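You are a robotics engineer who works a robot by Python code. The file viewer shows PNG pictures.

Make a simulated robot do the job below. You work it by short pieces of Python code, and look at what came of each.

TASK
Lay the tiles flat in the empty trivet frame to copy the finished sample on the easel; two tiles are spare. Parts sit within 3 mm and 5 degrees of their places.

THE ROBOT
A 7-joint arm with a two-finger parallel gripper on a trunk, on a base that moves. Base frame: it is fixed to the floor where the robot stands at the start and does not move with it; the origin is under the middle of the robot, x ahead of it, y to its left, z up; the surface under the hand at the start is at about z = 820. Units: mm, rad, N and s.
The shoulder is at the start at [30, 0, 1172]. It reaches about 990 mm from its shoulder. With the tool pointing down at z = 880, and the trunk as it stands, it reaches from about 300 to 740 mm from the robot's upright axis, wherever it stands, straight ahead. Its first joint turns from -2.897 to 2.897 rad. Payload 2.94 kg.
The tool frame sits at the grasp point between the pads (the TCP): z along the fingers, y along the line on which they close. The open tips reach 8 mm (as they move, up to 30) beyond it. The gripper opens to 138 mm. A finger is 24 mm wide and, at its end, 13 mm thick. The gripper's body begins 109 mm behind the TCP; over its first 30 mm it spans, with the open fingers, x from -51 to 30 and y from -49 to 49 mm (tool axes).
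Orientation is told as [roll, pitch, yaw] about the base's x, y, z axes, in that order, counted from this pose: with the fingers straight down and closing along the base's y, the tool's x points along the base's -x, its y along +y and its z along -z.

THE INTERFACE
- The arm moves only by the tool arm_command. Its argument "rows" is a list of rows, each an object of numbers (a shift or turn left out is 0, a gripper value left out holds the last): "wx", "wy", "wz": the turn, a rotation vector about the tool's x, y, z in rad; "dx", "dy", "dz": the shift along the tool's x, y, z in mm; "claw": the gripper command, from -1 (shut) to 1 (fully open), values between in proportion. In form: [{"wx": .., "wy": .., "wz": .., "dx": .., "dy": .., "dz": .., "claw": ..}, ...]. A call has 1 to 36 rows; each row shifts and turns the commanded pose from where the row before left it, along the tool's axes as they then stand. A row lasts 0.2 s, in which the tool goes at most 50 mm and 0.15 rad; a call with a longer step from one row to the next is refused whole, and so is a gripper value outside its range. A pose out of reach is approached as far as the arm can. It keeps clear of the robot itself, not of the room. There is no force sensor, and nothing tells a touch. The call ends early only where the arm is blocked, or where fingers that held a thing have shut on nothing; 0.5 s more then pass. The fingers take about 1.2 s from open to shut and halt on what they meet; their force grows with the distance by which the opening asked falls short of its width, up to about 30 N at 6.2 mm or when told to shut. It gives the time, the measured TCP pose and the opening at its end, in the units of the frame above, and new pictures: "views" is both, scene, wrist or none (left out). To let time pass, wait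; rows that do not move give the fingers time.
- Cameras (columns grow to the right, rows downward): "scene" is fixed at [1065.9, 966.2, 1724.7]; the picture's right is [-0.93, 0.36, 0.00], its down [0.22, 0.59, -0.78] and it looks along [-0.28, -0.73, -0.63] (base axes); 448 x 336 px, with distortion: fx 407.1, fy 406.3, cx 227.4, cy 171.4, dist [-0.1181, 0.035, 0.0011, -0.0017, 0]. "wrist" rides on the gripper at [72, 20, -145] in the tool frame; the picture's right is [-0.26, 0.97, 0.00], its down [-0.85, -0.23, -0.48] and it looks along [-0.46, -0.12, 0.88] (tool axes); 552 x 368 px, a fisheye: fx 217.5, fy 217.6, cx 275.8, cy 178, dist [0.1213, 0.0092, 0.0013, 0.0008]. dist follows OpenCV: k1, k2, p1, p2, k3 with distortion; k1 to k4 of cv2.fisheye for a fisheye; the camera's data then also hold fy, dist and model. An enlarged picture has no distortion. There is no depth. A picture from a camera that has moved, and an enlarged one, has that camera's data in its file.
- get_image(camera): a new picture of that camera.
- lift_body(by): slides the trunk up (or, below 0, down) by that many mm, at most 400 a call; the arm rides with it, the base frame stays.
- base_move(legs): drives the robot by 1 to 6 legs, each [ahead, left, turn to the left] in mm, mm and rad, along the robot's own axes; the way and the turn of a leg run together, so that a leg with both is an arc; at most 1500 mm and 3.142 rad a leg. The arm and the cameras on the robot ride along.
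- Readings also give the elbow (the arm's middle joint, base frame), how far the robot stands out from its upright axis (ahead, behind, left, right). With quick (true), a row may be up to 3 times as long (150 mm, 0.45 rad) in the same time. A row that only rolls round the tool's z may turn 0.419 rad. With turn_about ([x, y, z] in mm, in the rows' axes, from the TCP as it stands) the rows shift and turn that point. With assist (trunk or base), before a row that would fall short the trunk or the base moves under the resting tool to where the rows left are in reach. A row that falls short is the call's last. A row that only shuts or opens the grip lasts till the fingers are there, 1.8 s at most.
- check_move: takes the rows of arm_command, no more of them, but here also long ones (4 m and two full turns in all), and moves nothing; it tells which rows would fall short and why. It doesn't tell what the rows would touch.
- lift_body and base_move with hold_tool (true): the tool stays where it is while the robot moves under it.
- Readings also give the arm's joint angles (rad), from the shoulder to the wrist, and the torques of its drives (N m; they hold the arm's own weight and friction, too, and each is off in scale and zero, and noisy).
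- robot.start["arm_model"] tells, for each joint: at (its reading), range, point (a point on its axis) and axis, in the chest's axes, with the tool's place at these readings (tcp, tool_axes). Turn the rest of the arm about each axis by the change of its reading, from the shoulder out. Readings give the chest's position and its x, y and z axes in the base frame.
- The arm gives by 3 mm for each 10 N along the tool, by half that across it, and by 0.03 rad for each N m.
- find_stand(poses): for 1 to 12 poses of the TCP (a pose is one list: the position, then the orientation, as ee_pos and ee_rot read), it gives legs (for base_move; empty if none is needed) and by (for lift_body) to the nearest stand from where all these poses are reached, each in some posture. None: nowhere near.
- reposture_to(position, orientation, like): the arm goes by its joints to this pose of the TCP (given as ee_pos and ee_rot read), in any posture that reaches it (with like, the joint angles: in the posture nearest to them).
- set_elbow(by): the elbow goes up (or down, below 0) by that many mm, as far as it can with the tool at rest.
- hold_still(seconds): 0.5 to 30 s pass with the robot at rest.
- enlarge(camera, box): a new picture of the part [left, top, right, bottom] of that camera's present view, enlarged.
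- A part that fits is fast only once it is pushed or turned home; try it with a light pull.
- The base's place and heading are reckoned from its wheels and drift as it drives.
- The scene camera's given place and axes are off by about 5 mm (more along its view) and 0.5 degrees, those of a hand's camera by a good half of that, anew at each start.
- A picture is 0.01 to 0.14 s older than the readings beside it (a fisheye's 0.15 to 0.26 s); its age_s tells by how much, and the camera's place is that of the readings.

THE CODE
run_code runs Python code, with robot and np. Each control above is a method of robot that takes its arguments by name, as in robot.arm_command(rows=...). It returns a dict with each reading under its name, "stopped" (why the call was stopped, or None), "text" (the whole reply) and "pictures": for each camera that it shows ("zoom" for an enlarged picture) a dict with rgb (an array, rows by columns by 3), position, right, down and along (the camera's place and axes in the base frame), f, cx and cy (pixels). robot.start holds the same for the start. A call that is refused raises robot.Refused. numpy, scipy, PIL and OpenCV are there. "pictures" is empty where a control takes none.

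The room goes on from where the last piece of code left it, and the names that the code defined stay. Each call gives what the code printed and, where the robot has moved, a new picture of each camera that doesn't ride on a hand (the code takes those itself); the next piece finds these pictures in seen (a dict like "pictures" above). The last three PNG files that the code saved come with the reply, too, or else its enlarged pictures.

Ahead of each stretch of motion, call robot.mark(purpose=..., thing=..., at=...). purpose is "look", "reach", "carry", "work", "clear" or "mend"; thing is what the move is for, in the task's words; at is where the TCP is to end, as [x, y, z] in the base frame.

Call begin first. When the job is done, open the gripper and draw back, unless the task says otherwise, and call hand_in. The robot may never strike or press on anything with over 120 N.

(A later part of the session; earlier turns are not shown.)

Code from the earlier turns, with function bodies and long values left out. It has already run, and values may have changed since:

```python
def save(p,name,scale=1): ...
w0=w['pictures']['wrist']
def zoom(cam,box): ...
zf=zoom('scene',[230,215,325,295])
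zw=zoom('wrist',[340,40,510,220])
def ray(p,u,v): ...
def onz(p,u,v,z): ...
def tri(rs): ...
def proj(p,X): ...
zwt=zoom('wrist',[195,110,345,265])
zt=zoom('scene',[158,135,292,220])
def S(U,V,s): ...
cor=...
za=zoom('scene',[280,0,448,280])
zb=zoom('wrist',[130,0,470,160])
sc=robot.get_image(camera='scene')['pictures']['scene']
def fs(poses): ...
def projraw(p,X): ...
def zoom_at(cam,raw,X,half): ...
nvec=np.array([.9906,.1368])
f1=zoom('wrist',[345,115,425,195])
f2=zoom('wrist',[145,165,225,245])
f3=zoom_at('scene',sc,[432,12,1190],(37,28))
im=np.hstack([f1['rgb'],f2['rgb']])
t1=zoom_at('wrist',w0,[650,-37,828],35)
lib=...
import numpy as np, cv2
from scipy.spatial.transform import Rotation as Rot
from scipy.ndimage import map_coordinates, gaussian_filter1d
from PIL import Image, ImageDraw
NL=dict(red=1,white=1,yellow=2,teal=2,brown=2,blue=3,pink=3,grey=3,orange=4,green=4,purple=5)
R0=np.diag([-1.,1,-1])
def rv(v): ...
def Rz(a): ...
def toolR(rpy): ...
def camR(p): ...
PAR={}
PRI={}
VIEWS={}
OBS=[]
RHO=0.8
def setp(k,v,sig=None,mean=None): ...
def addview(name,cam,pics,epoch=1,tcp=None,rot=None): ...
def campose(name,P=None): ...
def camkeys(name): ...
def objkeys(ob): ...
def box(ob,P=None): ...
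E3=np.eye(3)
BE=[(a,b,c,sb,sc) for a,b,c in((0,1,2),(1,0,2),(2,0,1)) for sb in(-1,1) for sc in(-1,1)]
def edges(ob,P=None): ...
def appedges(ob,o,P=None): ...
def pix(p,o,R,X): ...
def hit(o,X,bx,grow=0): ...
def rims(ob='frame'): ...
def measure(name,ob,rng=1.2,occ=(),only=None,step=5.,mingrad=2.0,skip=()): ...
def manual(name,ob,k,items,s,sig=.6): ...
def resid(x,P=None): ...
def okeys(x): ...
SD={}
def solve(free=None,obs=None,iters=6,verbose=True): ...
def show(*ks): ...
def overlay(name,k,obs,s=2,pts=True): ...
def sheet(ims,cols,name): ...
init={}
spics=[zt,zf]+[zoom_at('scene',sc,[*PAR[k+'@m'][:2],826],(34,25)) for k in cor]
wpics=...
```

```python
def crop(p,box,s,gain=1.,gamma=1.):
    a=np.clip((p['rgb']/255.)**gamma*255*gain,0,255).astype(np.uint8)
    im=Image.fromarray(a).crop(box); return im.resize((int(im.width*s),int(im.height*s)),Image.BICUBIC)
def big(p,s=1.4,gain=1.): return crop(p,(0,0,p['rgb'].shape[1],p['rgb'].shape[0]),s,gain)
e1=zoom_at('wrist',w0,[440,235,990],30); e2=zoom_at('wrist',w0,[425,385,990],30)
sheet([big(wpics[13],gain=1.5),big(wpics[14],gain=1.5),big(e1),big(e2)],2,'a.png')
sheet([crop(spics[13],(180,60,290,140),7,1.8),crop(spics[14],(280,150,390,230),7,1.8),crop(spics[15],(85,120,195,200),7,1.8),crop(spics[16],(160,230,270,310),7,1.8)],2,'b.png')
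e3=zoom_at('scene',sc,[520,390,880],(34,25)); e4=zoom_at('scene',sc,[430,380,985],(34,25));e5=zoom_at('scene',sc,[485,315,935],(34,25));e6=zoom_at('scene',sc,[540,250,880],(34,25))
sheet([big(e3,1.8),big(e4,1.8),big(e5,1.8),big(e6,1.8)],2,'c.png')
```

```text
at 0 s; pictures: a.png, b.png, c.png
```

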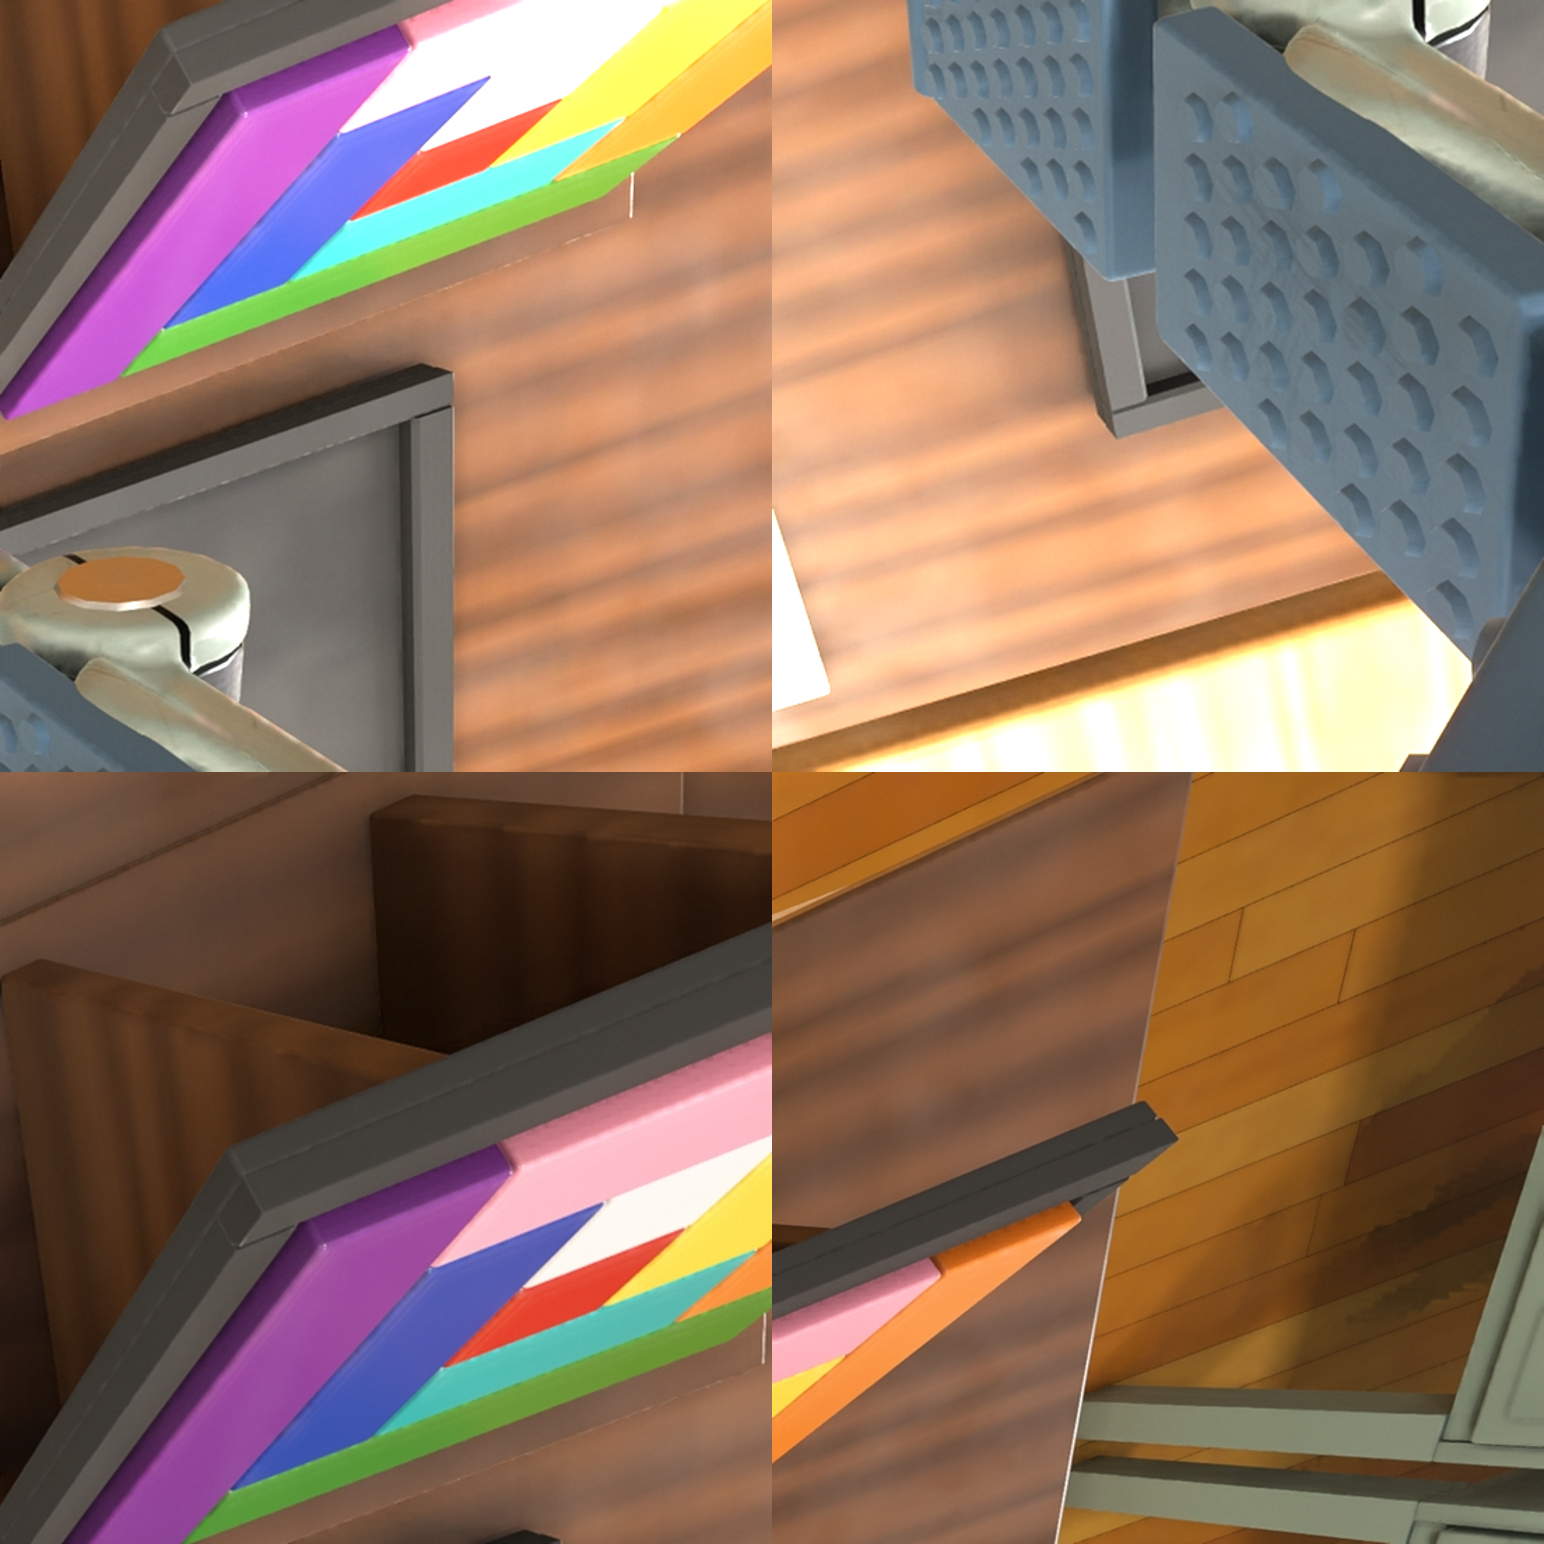

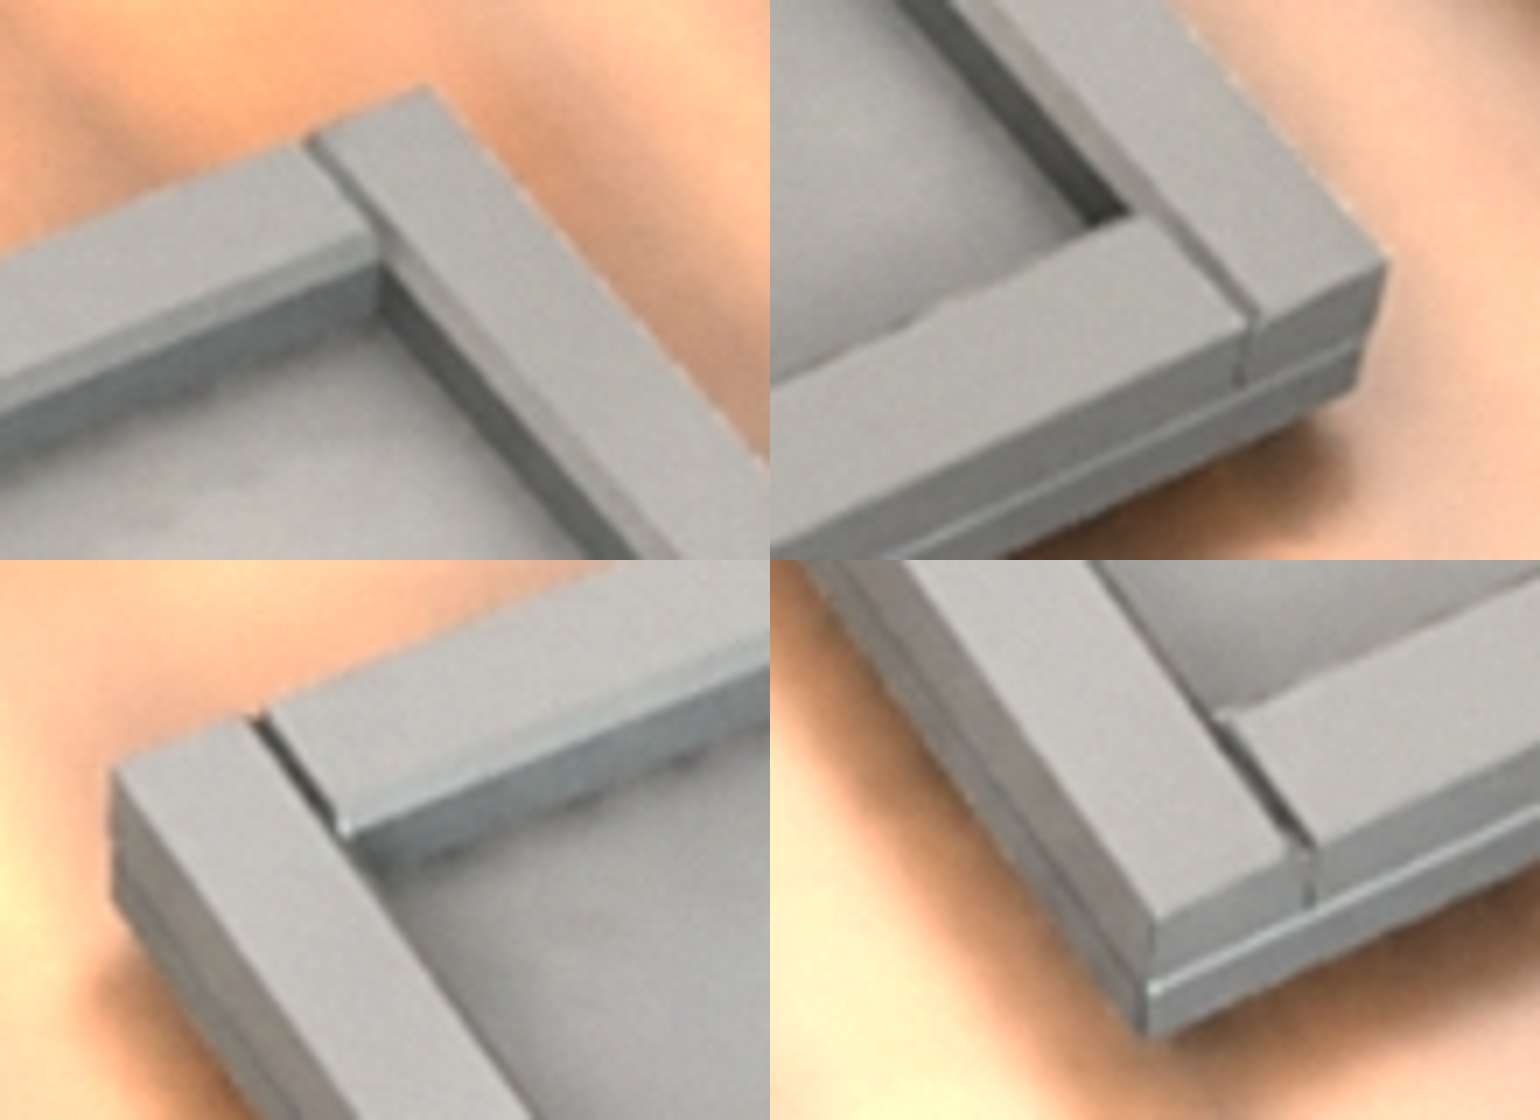

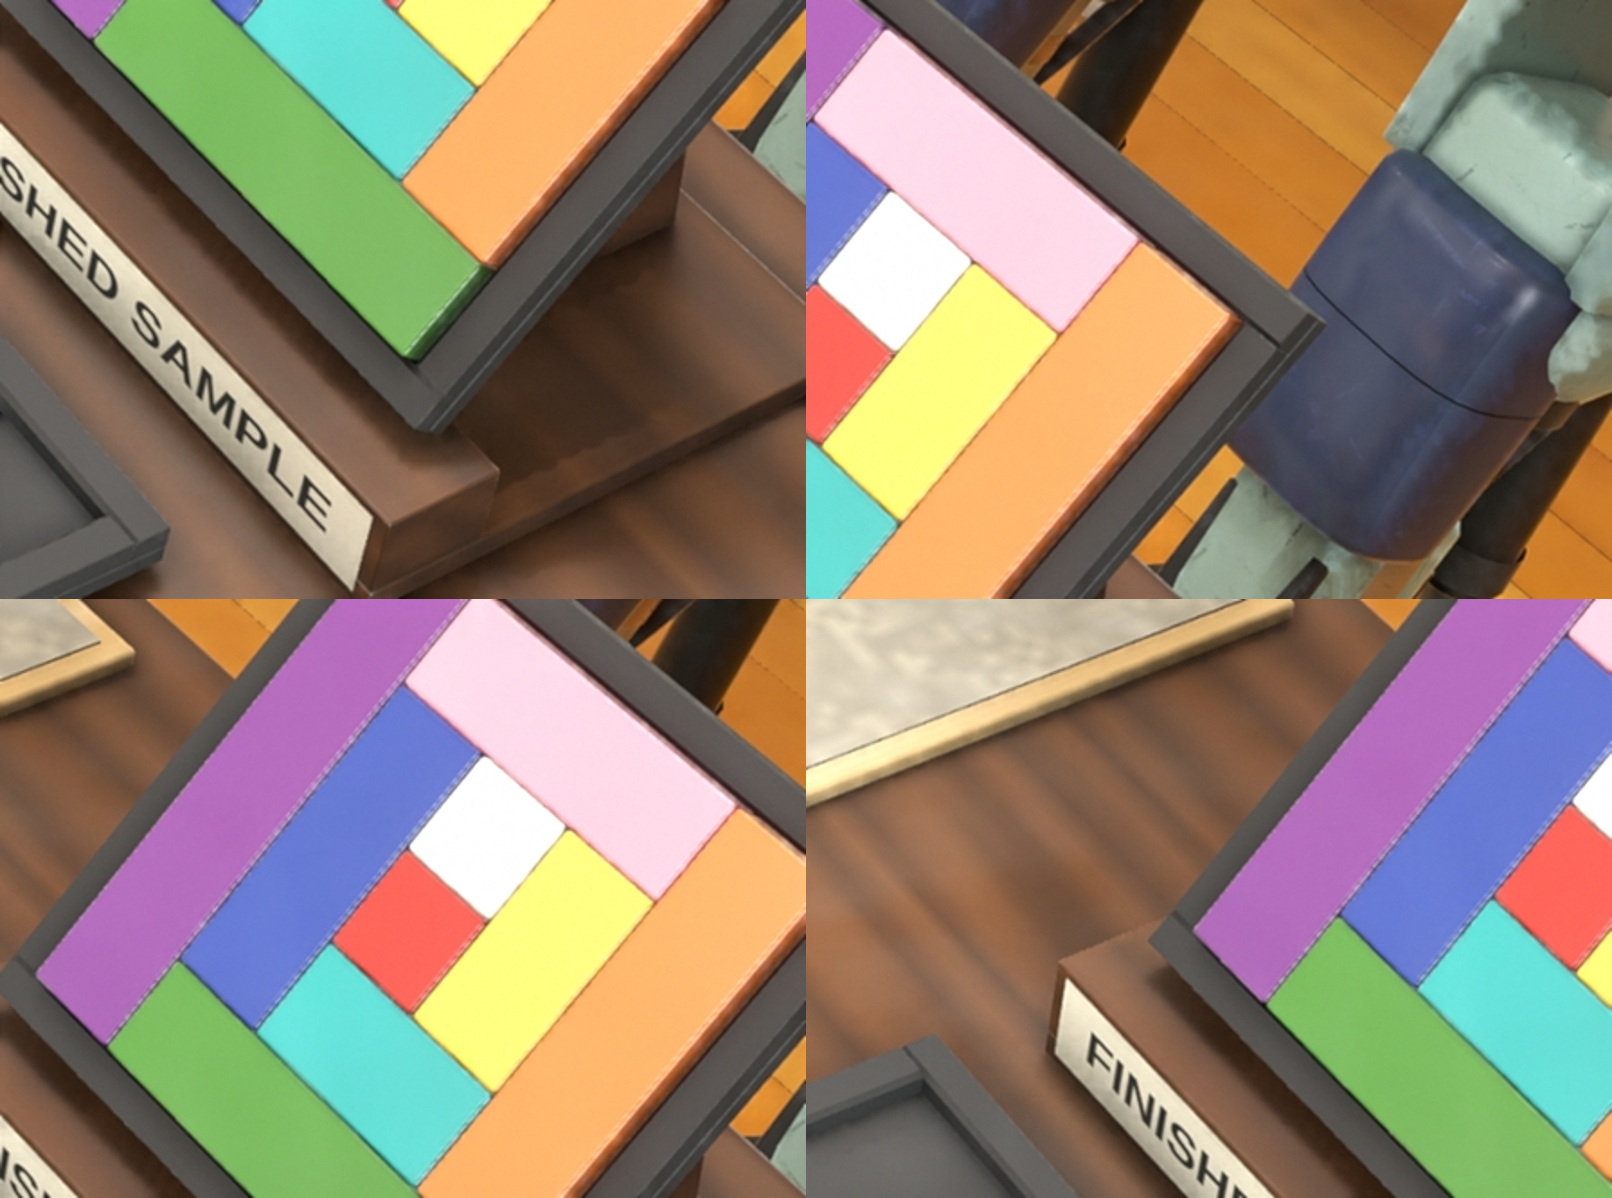

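```python
lib2=r'''
def edges(ob,P=None):
    P=P or PAR;out=[]
    if ob.startswith('frame'):
        q=P[ob];R=Rz(q[2]);c=np.array([q[0],q[1],0]);ho,hi=P['fdim'][:2]/2;cw,ch=P['fdim'][2:];zr,zf,zt=P['fz']
        for a,b in((0,1),(1,0)):
            for s in(-1,1):
                o_=s*E3[b];up=E3[2];cn=(up-o_)/2**.5
                for hh,z,n1,n2,r in((ho,zr,o_,up,.4),(hi+cw,zr,cn,up,0),(hi,zr-ch,-o_,cn,0),(hi,zf,-o_,-o_,0),(ho,zt,o_,-up,.5)):
                    m=s*hh*E3[b]+z*up
                    out.append((c+R@(m-hh*E3[a]),c+R@(m+hh*E3[a]),R@n1,R@n2,r))
    else:
        c,R,hs=box(ob,P)
        for a,b,cc,sb,sc in BE:
            m=sb*hs[b]*E3[b]+sc*hs[cc]*E3[cc]
            out.append((c+R@(m-hs[a]*E3[a]),c+R@(m+hs[a]*E3[a]),sb*R[:,b],sc*R[:,cc],RHO))
    return [np.array(x) for x in zip(*out)]
def rims(ob='frame'):
    q=PAR[ob];R=Rz(q[2]);ho,hi=PAR['fdim'][:2]/2;zr,zf,zt=PAR['fz'];out=[]
    for a,b in((0,1),(1,0)):
        for s in(-1,1):
            hs=np.zeros(3);hs[a]=ho;hs[b]=(ho-hi)/2;hs[2]=(zr-zt)/2
            out.append((np.array([q[0],q[1],(zr+zt)/2])+R@(s*(ho+hi)/2*E3[b]),R,hs))
    return out
'''
exec(lib2)
zr=PAR['fz'][0]
setp('fdim',[170.4,149,1.5,1.5],[10,10,1,1]); setp('fz',[zr,zr-7,zr-12],[20,20,20],mean=[832,825,820])
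OBS[:]=[x for x in OBS if x['ob']!='frame']
manual('w0','frame',1,[(5,(463,622)),(10,(463,622)),(0,(189,944)),(15,(189,944))],2,1.)
for rep in range(2):
    measure('s0','frame',rng=1.2,mingrad=1.2); solve(); show('scene','wrist','tdim','zmat','fdim','fz','frame')
for k in cor: print(k,PAR[k+'@m'][:2],np.degrees(PAR[k+'@m'][2]).round(1))
FING={'w0':(f1,f2,f3,137.9)}
robot.mark(purpose='reach',thing='red tile',at=[*PAR['red@m'][:2].round(0),865])
r=robot.base_move(legs=[[91,10,0]]); print(r['text'])
```

```text
n 1164 median |r| 0.074 p90 0.282
scene [-2.0749 -5.3499  8.2134  0.0055  0.0019 -0.0079] +- [4.0006 3.4366 7.9364 0.0005 0.0027 0.0022]
wrist [ 1.8487 -1.4346  4.0677 -0.0009  0.0023 -0.002 ] +- [2.8887 2.7663 3.8158 0.0014 0.0021 0.0031]
tdim [29.6368  0.5906 11.3326] +- [0.1944 0.0472 0.0871]
zmat [832.6634] +- [4.144]
fdim [170.4496 148.0799   1.711    1.2299] +- [1.1182 1.3218 0.4611 0.6659]
fz [841.5225 835.2675 829.0386] +- [4.1497 4.2204 4.1995]
frame [670.1181 312.4226   0.1232] +- [2.9909 3.211  0.0035]
n 1162 median |r| 0.076 p90 0.280
scene [-2.1326 -5.3269  7.9887  0.0055  0.0019 -0.008 ] +- [4.0008 3.4367 7.9374 0.0005 0.0027 0.0022]
wrist [ 1.8301 -1.4583  4.0573 -0.0009  0.0024 -0.002 ] +- [2.8888 2.7663 3.8158 0.0014 0.0021 0.0031]
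tdim [29.6418  0.5905 11.3344] +- [0.1944 0.0472 0.0871]
zmat [832.588] +- [4.1442]
fdim [170.4801 147.7924   1.8684   1.0047] +- [1.1183 1.323  0.463  0.6701]
fz [841.4532 835.5617 828.9641] +- [4.1498 4.2201 4.1996]
frame [670.1555 312.4754   0.1232] +- [2.991  3.2111 0.0035]
green [546.868 -49.551] 93.0
blue [645.09  -35.661] 10.7
purple [ 839.847 -129.719] 97.8
yellow [476.125 -71.197] 94.7
red [805.643 -17.497] -9.5
pink [791.631  62.599] -21.7
orange [ 688.361 -126.35 ] 102.5
teal [ 555.674 -168.081] 115.7
white [ 751.696 -184.973] 18.8
brown [ 627.863 -192.21 ] 101.1
grey [595.662  37.418] 93.0
clock: 1.4
ee_pos: [520.9, 22.3, 1168.7]
ee_rot: [0.0, 0.001, 0.001]
width: 137.9
joint angles: [0.223, 0.08, 0.271, 1.841, -0.023, 1.223, 0.054]
joint torques: [0.09, -12.65, 0.52, -7.59, 0.24, -0.02, -0.01]
elbow: [179.7, 4.1, 1530.0]
trunk travel left (down, up): [-392.0, 62.0]
robot x, y, heading: [93.0, 12.1, -0.0]
stands out: [484.0, 283.0, 283.0, 283.0]
chest position: [89.3, 9.9, 1172.0]
chest axes: [[1.0, -0.0005, -0.0003], [0.0005, 1.0, 0.0], [0.0003, 0.0, 1.0]]
at 1 s; pictures: scene
```

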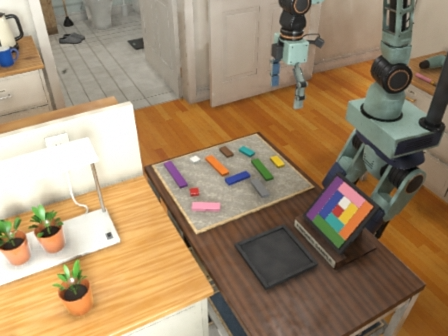

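```python
lib3=r'''
LAST={}
def upd(r):
    for k in('ee_pos','ee_rot','width','joint angles','joint torques','chest position','clock','elbow'):
        if k in r: LAST[k]=r[k]
    return r
def tipz(w): return 30-22*(max(w-20,0)/118)**2.2
def fingers(name=None):
    v=VIEWS[name] if name else dict(tcp=np.array(LAST['ee_pos']),rot=LAST['ee_rot'],w=LAST['width'])
    R=toolR(v['rot']);w=v['w'];t=tipz(w);out=[];c=v['tcp']
    k='ep%d'%v.get('epoch',1)
    if k in PAR: e=PAR[k];Q=Rz(e[2]);c=Q@c+np.array([e[0],e[1],0]);R=Q@R
    for s in(-1,1):
        out.append((c+R@[0,s*(w/2+7),t-17],R,np.array([13.5,8.5,19])))
        out.append((c+R@[0,s*(w/2+11),t-58],R,np.array([17.5,12.5,31])))
    out.append((c+R@[0,0,(t-70-109)/2],R,np.array([16,w/2+20,(t-70+109)/2])))
    out.append((c+R@[-10,0,-200],R,np.array([42,50,92])))
    return out
WHERE={k:k+'@m' for k in NL}
EPOCH=[1]
def scene_boxes(excl=None): return [box(o) for o in WHERE.values() if o!=excl and o in PAR]
def look(name,cam,pts,half=None):
    raw=robot.get_image(camera=cam)['pictures'][cam];pics=[]
    for X in pts:
        h=X[3] if len(X)>3 else (half or (42 if cam=='wrist' else (34,25)))
        u,v=projraw(raw,X[:3])[0];H,W=raw['rgb'].shape[:2]
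        if 5<u<W-5 and 5<v<H-5:
            try: pics.append(zoom_at(cam,raw,X[:3],h))
            except robot.Refused as e: print('refused',e)
    addview(name,cam,pics,epoch=EPOCH[0],tcp=LAST['ee_pos'],rot=LAST['ee_rot']);VIEWS[name].update(w=LAST['width'],raw=raw)
def meas(name,obs,rng=1.2,**kw):
    n={}
    for ob in obs:
        occ=fingers(name)+scene_boxes(ob)+([] if ob.startswith('frame') else rims(FR[0]))
        n[ob]=measure(name,ob,rng=rng,occ=occ,mingrad=1.2 if ob.startswith('frame') else 2.,**kw)
    return n
FR=['frame']
def fpt(n,t,z=None):
    q=PAR[FR[0]];p=Rz(q[2])@[n,t,0];return np.array([q[0]+p[0],q[1]+p[1],PAR['fz'][0] if z is None else z])
CMD={}
def resetcmd():
    CMD['p']=np.array(LAST['ee_pos'],float);CMD['R']=toolR(LAST['ee_rot']);CMD.setdefault('w',138.)
def claw(w): return float(np.clip(w/69.-1,-1,1))
def yawof(R): M=R@R0;return np.arctan2(M[1,0],M[0,0])
def mkrows(poses):
    p,R=CMD['p'].copy(),CMD['R'].copy();rows=[]
    for q,Q,w in poses:
        d=R.T@(q-p);a=Rot.from_matrix(R.T@Q).as_rotvec()
        row=dict(dx=float(d[0]),dy=float(d[1]),dz=float(d[2]),wx=float(a[0]),wy=float(a[1]),wz=float(a[2]))
        if w is not None: row['claw']=claw(w)
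        rows.append(row);p,R=q,Q
    return rows
LOG=[]
def send(poses):
    rows=mkrows(poses);r=upd(robot.arm_command(rows=rows))
    CMD['p'],CMD['R']=np.array(poses[-1][0],float),poses[-1][1].copy()
    for _,_,w in poses:
        if w is not None: CMD['w']=w
    e=np.array(r['ee_pos'])-CMD['p'];er=Rot.from_matrix(toolR(r['ee_rot'])@CMD['R'].T).as_rotvec()
    LOG.append((CMD['p'].copy(),CMD['R'].copy(),dict(LAST)))
    print('rows',len(rows),'stopped',r['stopped'],'t',r['clock'],'pos',r['ee_pos'],'rot',r['ee_rot'],'w',r['width'],'| read-cmd',e.round(2),er.round(4),'chest',r['chest position'],'tq',r['joint torques'])
    return r
def path(pts,yaw=None,w=None,vmax=42.,acc=14.,blend=35.,turn=(.1,.9),wspan=(0,.7),tilt=None,vend=None):
    """smooth path through corner points (corners rounded); yaw and opening change on the way"""
    P=[CMD['p'].copy()]+[np.array(x,float) for x in pts];D=[P[0]]
    for i in range(1,len(P)-1):
        a,b,c=P[i-1],P[i],P[i+1];la,lc=np.linalg.norm(a-b),np.linalg.norm(c-b)
        s=b+(a-b)/la*min(blend,la*.5);e=b+(c-b)/lc*min(blend,lc*.5)
        for t in np.linspace(0,1,20): D.append((1-t)**2*s+2*t*(1-t)*b+t*t*e)
    D.append(P[-1]);D=np.array(D);s=np.r_[0,np.cumsum(np.linalg.norm(np.diff(D,axis=0),axis=1)+1e-9)];L=s[-1]
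    y0=yawof(CMD['R']);y1=y0 if yaw is None else yaw
    t0=Rot.from_matrix(CMD['R']@(Rz(y0)@R0).T).as_rotvec();t1=t0 if tilt is None else np.array([tilt[0],tilt[1],0])
    for n in range(1,37):
        k=np.arange(n);v=np.minimum(vmax,np.minimum(acc*(k+.6),(vend or acc)*(n-k-.4)))
        if v.sum()<L: continue
        f=np.cumsum(v)/v.sum();u=np.clip((np.arange(1,n+1)/n-turn[0])/(turn[1]-turn[0]),0,1);g=.5*u+.5*u*u*(3-2*u)
        if np.abs(np.diff(np.r_[0,g])*(y1-y0)).max()<.145: break
    else: raise ValueError('too long')
    out=[];wl=CMD['w']
    for i in range(n):
        q=np.array([np.interp(f[i]*L,s,D[:,j]) for j in range(3)]);ww=None
        if w is not None:
            c=CMD['w']+(w-CMD['w'])*np.clip(((i+1)/n-wspan[0])/(wspan[1]-wspan[0]),0,1)
            if abs(c-w)<3.5: c=w
            if abs(c-wl)>3.2 or(c==w and wl!=w): ww=wl=c
        out.append((q,rv(t0+(t1-t0)*g[i])@Rz(y0+(y1-y0)*g[i])@R0,ww))
    return out
'''
exec(lib3); upd(r); resetcmd()
setp('ep0',[0,0,0],[4,4,.006])
mat=[k+'@m' for k in NL]
look('w1','wrist',[[*PAR[k][:2],836] for k in mat]+[fpt(a,b) for a in(-50,50) for b in(-50,50)])
for rng in(5,3,1.2):
    print(meas('w1',mat,rng=rng)); solve(['ep0','v_w1','v_w0','scene','wrist','frame','zmat','fz','tdim','fdim']+mat,iters=4)
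show('scene','wrist','tdim','zmat','fdim','fz','frame','ep0','v_w1')
sheet([overlay('w1',k,mat+['frame'],1.3) for k in (0,5,11,12)],2,'a.png')
save(VIEWS['w1']['raw'],'b.png',2)
```

```text
{'red@m': 0, 'white@m': 25, 'yellow@m': 23, 'teal@m': 34, 'brown@m': 45, 'blue@m': 44, 'pink@m': 16, 'grey@m': 38, 'orange@m': 57, 'green@m': 49, 'purple@m': 0}
n 1493 median |r| 0.089 p90 0.351
{'red@m': 0, 'white@m': 22, 'yellow@m': 24, 'teal@m': 34, 'brown@m': 45, 'blue@m': 45, 'pink@m': 13, 'grey@m': 40, 'orange@m': 54, 'green@m': 46, 'purple@m': 0}
n 1485 median |r| 0.081 p90 0.326
{'red@m': 0, 'white@m': 20, 'yellow@m': 24, 'teal@m': 34, 'brown@m': 42, 'blue@m': 45, 'pink@m': 15, 'grey@m': 40, 'orange@m': 54, 'green@m': 46, 'purple@m': 0}
n 1482 median |r| 0.080 p90 0.308
scene [-1.4165 -6.257  15.1136  0.0054  0.0026 -0.0071] +- [3.9006 3.3754 7.8776 0.0005 0.0027 0.0022]
wrist [ 2.5303 -1.1604  4.6402 -0.0015  0.0027 -0.0015] +- [2.8819 2.75   3.78   0.0011 0.002  0.0031]
tdim [29.4488  0.5968 11.2676] +- [0.1996 0.0385 0.0864]
zmat [834.7258] +- [4.2297]
fdim [169.3405 146.7748   1.8689   0.9778] +- [1.1501 1.3419 0.4621 0.6688]
fz [843.4498 837.6131 831.0341] +- [4.23   4.3011 4.2825]
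frame [669.4543 311.6856   0.1221] +- [2.9038 3.1505 0.0035]
ep0 [ 0.3642  1.3631 -0.0008] +- [0.8589 1.0261 0.0016]
v_w1 [ 0.0036  0.0307  0.7452  0.0007 -0.0009  0.0002] +- [0.3975 0.3977 0.3071 0.0009 0.0009 0.0012]
at 1 s; pictures: a.png, b.png
```

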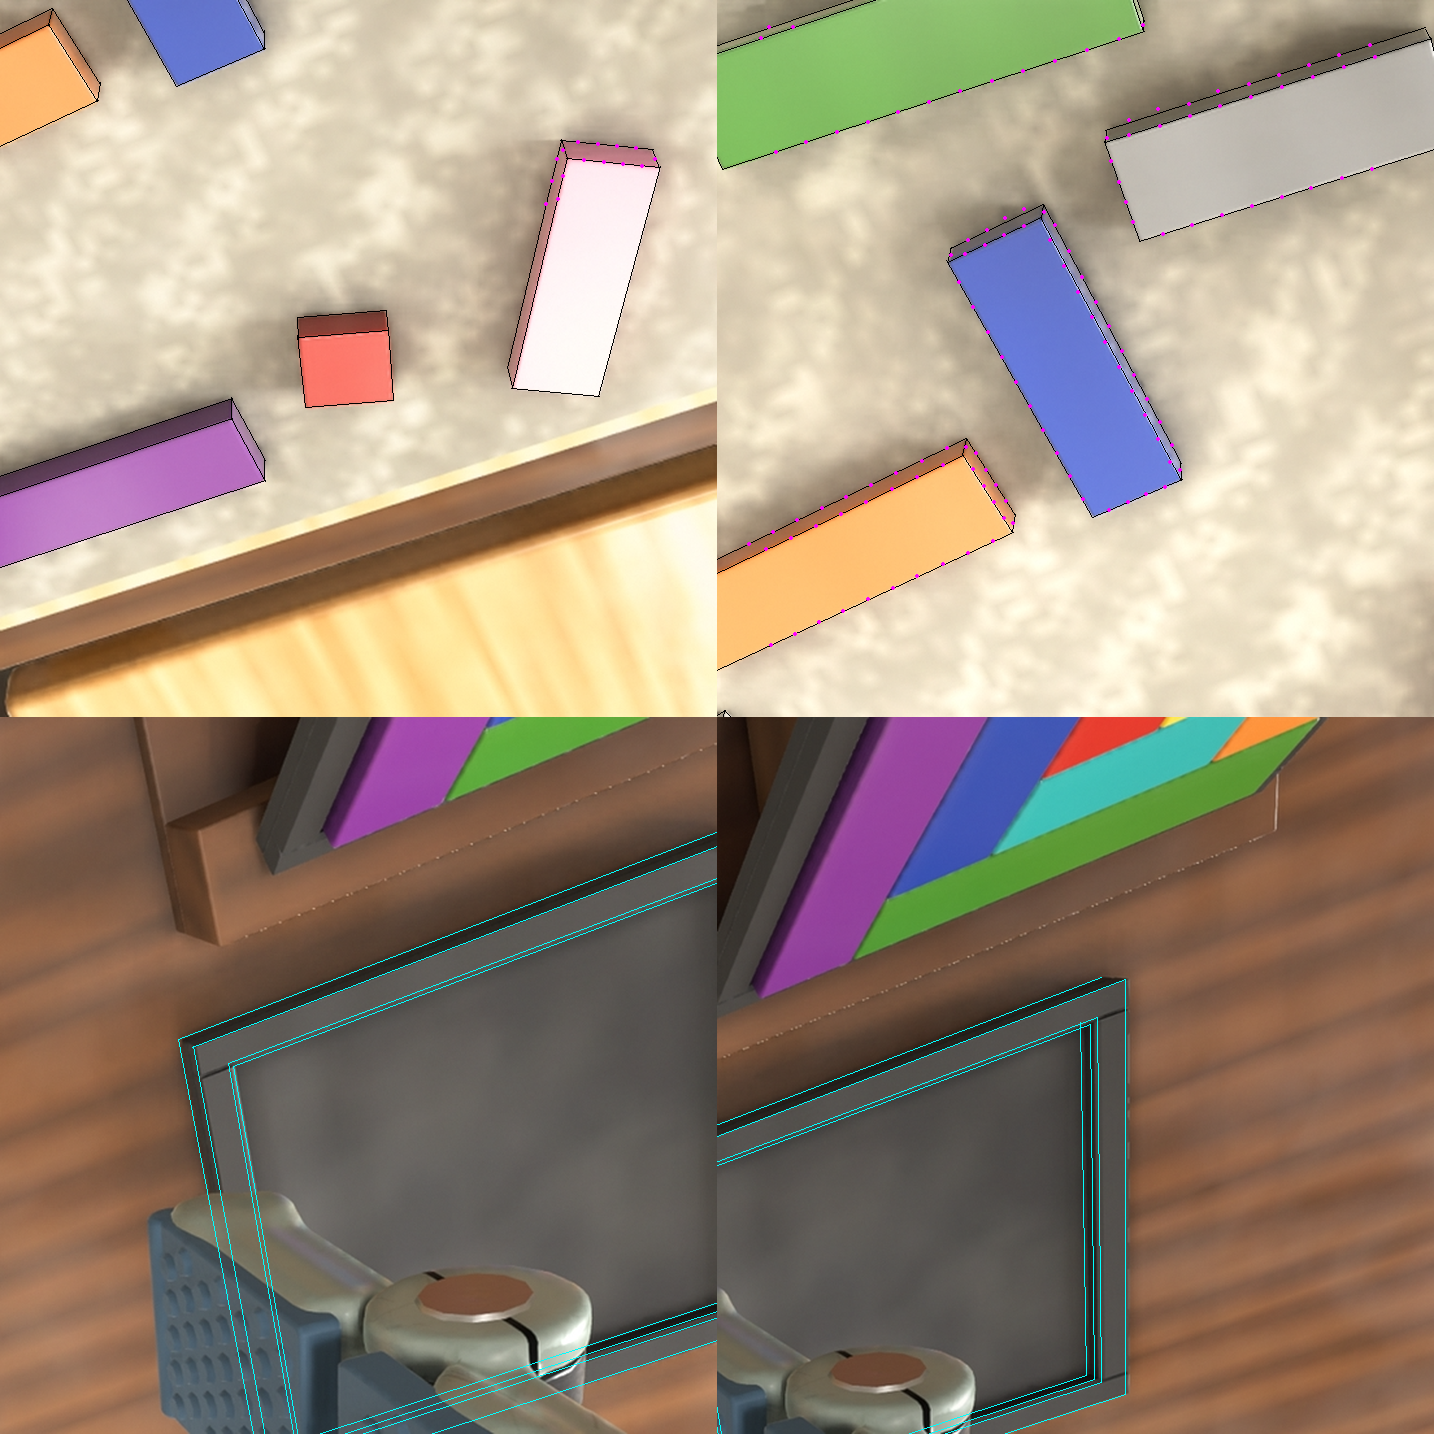

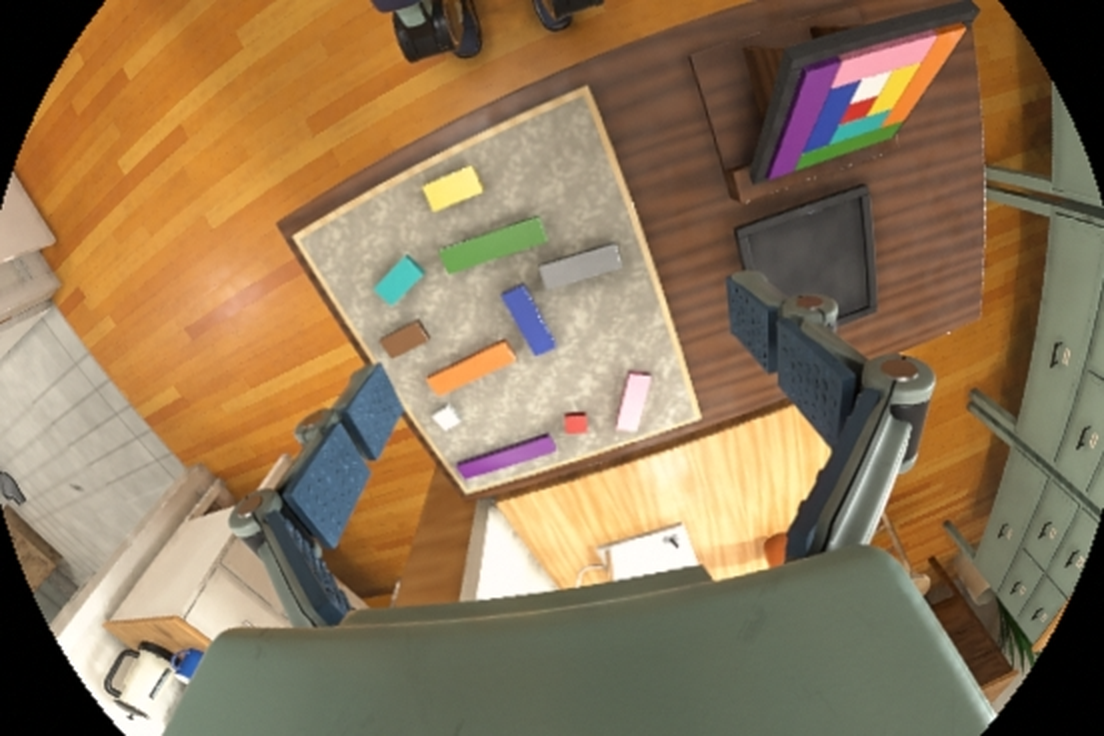

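```python
def fingers(name=None):
    v=VIEWS[name] if name else dict(tcp=np.array(LAST['ee_pos']),rot=LAST['ee_rot'],w=LAST['width'])
    R=toolR(v['rot']);w=v['w'];t=tipz(w);out=[];c=v['tcp']
    k='ep%d'%v.get('epoch',1)
    if k in PAR: e=PAR[k];Q=Rz(e[2]);c=Q@c+np.array([e[0],e[1],0]);R=Q@R
    for s in(-1,1):
        out.append((c+R@[0,s*(w/2+7),t-17],R,np.array([13.5,8.5,19])))
        out.append((c+R@[0,s*(w/2+11),t-58],R,np.array([17.5,12.5,31])))
        a=np.array([0,s*(w/2+12),t-78]);b=np.array([0,s*35,-125.]);d=a-b;L=np.linalg.norm(d);d/=L
        out.append((c+R@((a+b)/2),R@np.stack([E3[0],np.cross(d,E3[0]),d],1),np.array([16,13,L/2])))
    out.append((c+R@[-10,0,-200],R,np.array([42,50,90])))
    return out
print(meas('w1',mat+['frame'],rng=1.2)); solve(iters=4); show('scene','wrist','tdim','zmat','fdim','fz','frame','ep0')
q=PAR['red@m']
ps=path([[q[0],q[1],950],[q[0],q[1],900]],yaw=q[2],w=42,tilt=(0,0))
print(robot.check_move(rows=mkrows(ps))['text'])
robot.mark(purpose='reach',thing='red tile',at=[round(q[0]),round(q[1]),866])
r=send(ps); print(r['text'])
```

```text
{'red@m': 22, 'white@m': 24, 'yellow@m': 24, 'teal@m': 34, 'brown@m': 42, 'blue@m': 45, 'pink@m': 45, 'grey@m': 40, 'orange@m': 57, 'green@m': 49, 'purple@m': 66, 'frame': 103}
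n 1713 median |r| 0.090 p90 0.327
scene [-0.7267 -7.5992 19.6646  0.0051  0.0023 -0.007 ] +- [3.8881 3.3519 7.8504 0.0004 0.0027 0.0022]
wrist [ 3.0956 -1.0006  5.6479 -0.0019  0.0016 -0.0017] +- [2.8805 2.7478 3.7677 0.001  0.0019 0.0031]
tdim [29.3333  0.5906 11.2079] +- [0.1986 0.0353 0.0844]
zmat [836.0246] +- [4.2189]
fdim [168.6848 146.4107   1.5012   0.9663] +- [1.1393 1.0309 0.1746 0.2365]
fz [844.8335 839.0652 832.4445] +- [4.1851 4.2132 4.2348]
frame [669.2417 310.3619   0.1227] +- [2.8782 3.0989 0.0035]
ep0 [ 0.6931  1.1862 -0.0007] +- [0.8272 1.001  0.0016]
every row is in reach
rows 13 stopped None t 4.4 pos [804.9, -17.0, 900.0] rot [0.002, 0.001, -0.171] w 42.1 | read-cmd [ 1.93 -0.67  0.  ] [ 0.002  0.001 -0.006] chest [89.7, 9.9, 1172.0] tq [0.62, -27.33, 1.24, -7.35, 0.17, -0.12, 0.01]
clock: 4.4
ee_pos: [804.9, -17.0, 900.0]
ee_rot: [0.002, 0.001, -0.171]
width: 42.1
joint angles: [0.093, 1.213, 0.15, 0.737, -0.15, 1.201, 0.185]
joint torques: [0.62, -27.33, 1.24, -7.35, 0.17, -0.12, 0.01]
elbow: [464.3, -15.5, 1266.8]
joints allow a turn about the tool's z of: [2.967, -3.316]
trunk travel left (down, up): [-392.0, 62.0]
robot x, y, heading: [93.5, 12.1, -0.0]
stands out: [769.0, 283.0, 283.0, 283.0]
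chest position: [89.7, 9.9, 1172.0]
chest axes: [[1.0, -0.0005, -0.0001], [0.0005, 1.0, 0.0], [0.0001, 0.0, 1.0]]
at 4 s; pictures: scene
```

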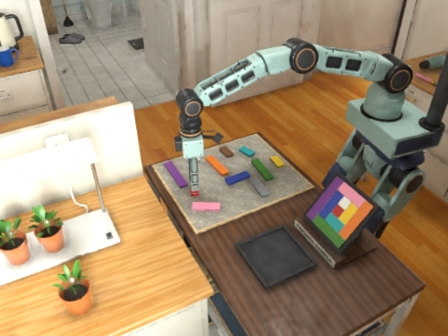

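```python
def toolpt(v): return np.array(LAST['ee_pos'])+toolR(LAST['ee_rot'])@np.array(v,float)
def fingerpics():
    w=LAST['width'];t=tipz(w)
    return [toolpt([6,w/2+6,t-18]),toolpt([6,-w/2-6,t-18])]
def tilepts(ob,z=None):
    c,R,hs=box(ob);n=NL[ob.split('@')[0]]
    return [c+R[:,0]*d for d in {1:[0],2:[0],3:[-22,22],4:[-35,35],5:[-50,0,50]}[n]]
look('w2','wrist',fingerpics()+sum([tilepts(k) for k in mat],[])+[fpt(a,b) for a in(-50,50) for b in(-50,50)])
look('s2','scene',[toolpt([0,0,25])])
for rng in(5,3,1.2):
    print(meas('w2',mat,rng=rng)); solve(iters=4)
show('scene','wrist','tdim','zmat','fdim','fz','frame','ep0','v_w2','v_w1','v_w0','red@m')
sheet([overlay('w2',k,mat+['frame'],1.3) for k in (0,1,2,9)],2,'a.png')
overlay('s2',0,mat,3).save('b.png')
save(VIEWS['w2']['raw'],'c.png',2)
```

```text
{'red@m': 21, 'white@m': 16, 'yellow@m': 0, 'teal@m': 26, 'brown@m': 32, 'blue@m': 17, 'pink@m': 34, 'grey@m': 9, 'orange@m': 22, 'green@m': 13, 'purple@m': 14}
n 1917 median |r| 0.108 p90 0.523
{'red@m': 15, 'white@m': 15, 'yellow@m': 0, 'teal@m': 26, 'brown@m': 33, 'blue@m': 19, 'pink@m': 32, 'grey@m': 10, 'orange@m': 20, 'green@m': 14, 'purple@m': 15}
n 1912 median |r| 0.111 p90 0.497
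{'red@m': 20, 'white@m': 15, 'yellow@m': 0, 'teal@m': 22, 'brown@m': 29, 'blue@m': 19, 'pink@m': 30, 'grey@m': 7, 'orange@m': 17, 'green@m': 13, 'purple@m': 17}
n 1902 median |r| 0.105 p90 0.404
scene [-4.3116 -6.5526  7.0695  0.0046  0.0054 -0.005 ] +- [3.5598 2.8983 3.8669 0.0003 0.0015 0.0012]
wrist [ 3.3197 -3.8712  2.2959 -0.0072  0.0019  0.0025] +- [2.372  2.3373 3.4289 0.0008 0.0012 0.0018]
tdim [29.5951  0.5757 11.3069] +- [0.0473 0.0327 0.0453]
zmat [833.4966] +- [3.3943]
fdim [170.4682 148.0723   1.458    1.0668] +- [0.2703 0.3755 0.1742 0.2367]
fz [842.4881 836.5864 830.0145] +- [3.3937 3.4026 3.3976]
frame [669.6682 314.1755   0.1193] +- [2.6082 2.6299 0.0019]
ep0 [-0.2883  0.8958 -0.0002] +- [0.5943 0.918  0.0014]
v_w2 [ 0.1851  0.1598  0.5141 -0.0028 -0.0079 -0.0006] +- [0.365  0.3826 0.3508 0.0008 0.0008 0.0009]
v_w1 [-0.1955 -0.1261  0.5143  0.001   0.0029  0.0005] +- [0.3636 0.3818 0.2837 0.0008 0.0008 0.0009]
v_w0 [-0.0029  0.009  -1.0722  0.0005  0.0048 -0.    ] +- [0.398  0.3981 0.286  0.0008 0.0008 0.0012]
red@m [803.7573 -16.2685  -0.1667] +- [2.3364 2.4289 0.0047]
at 4 s; pictures: a.png, b.png, c.png
```

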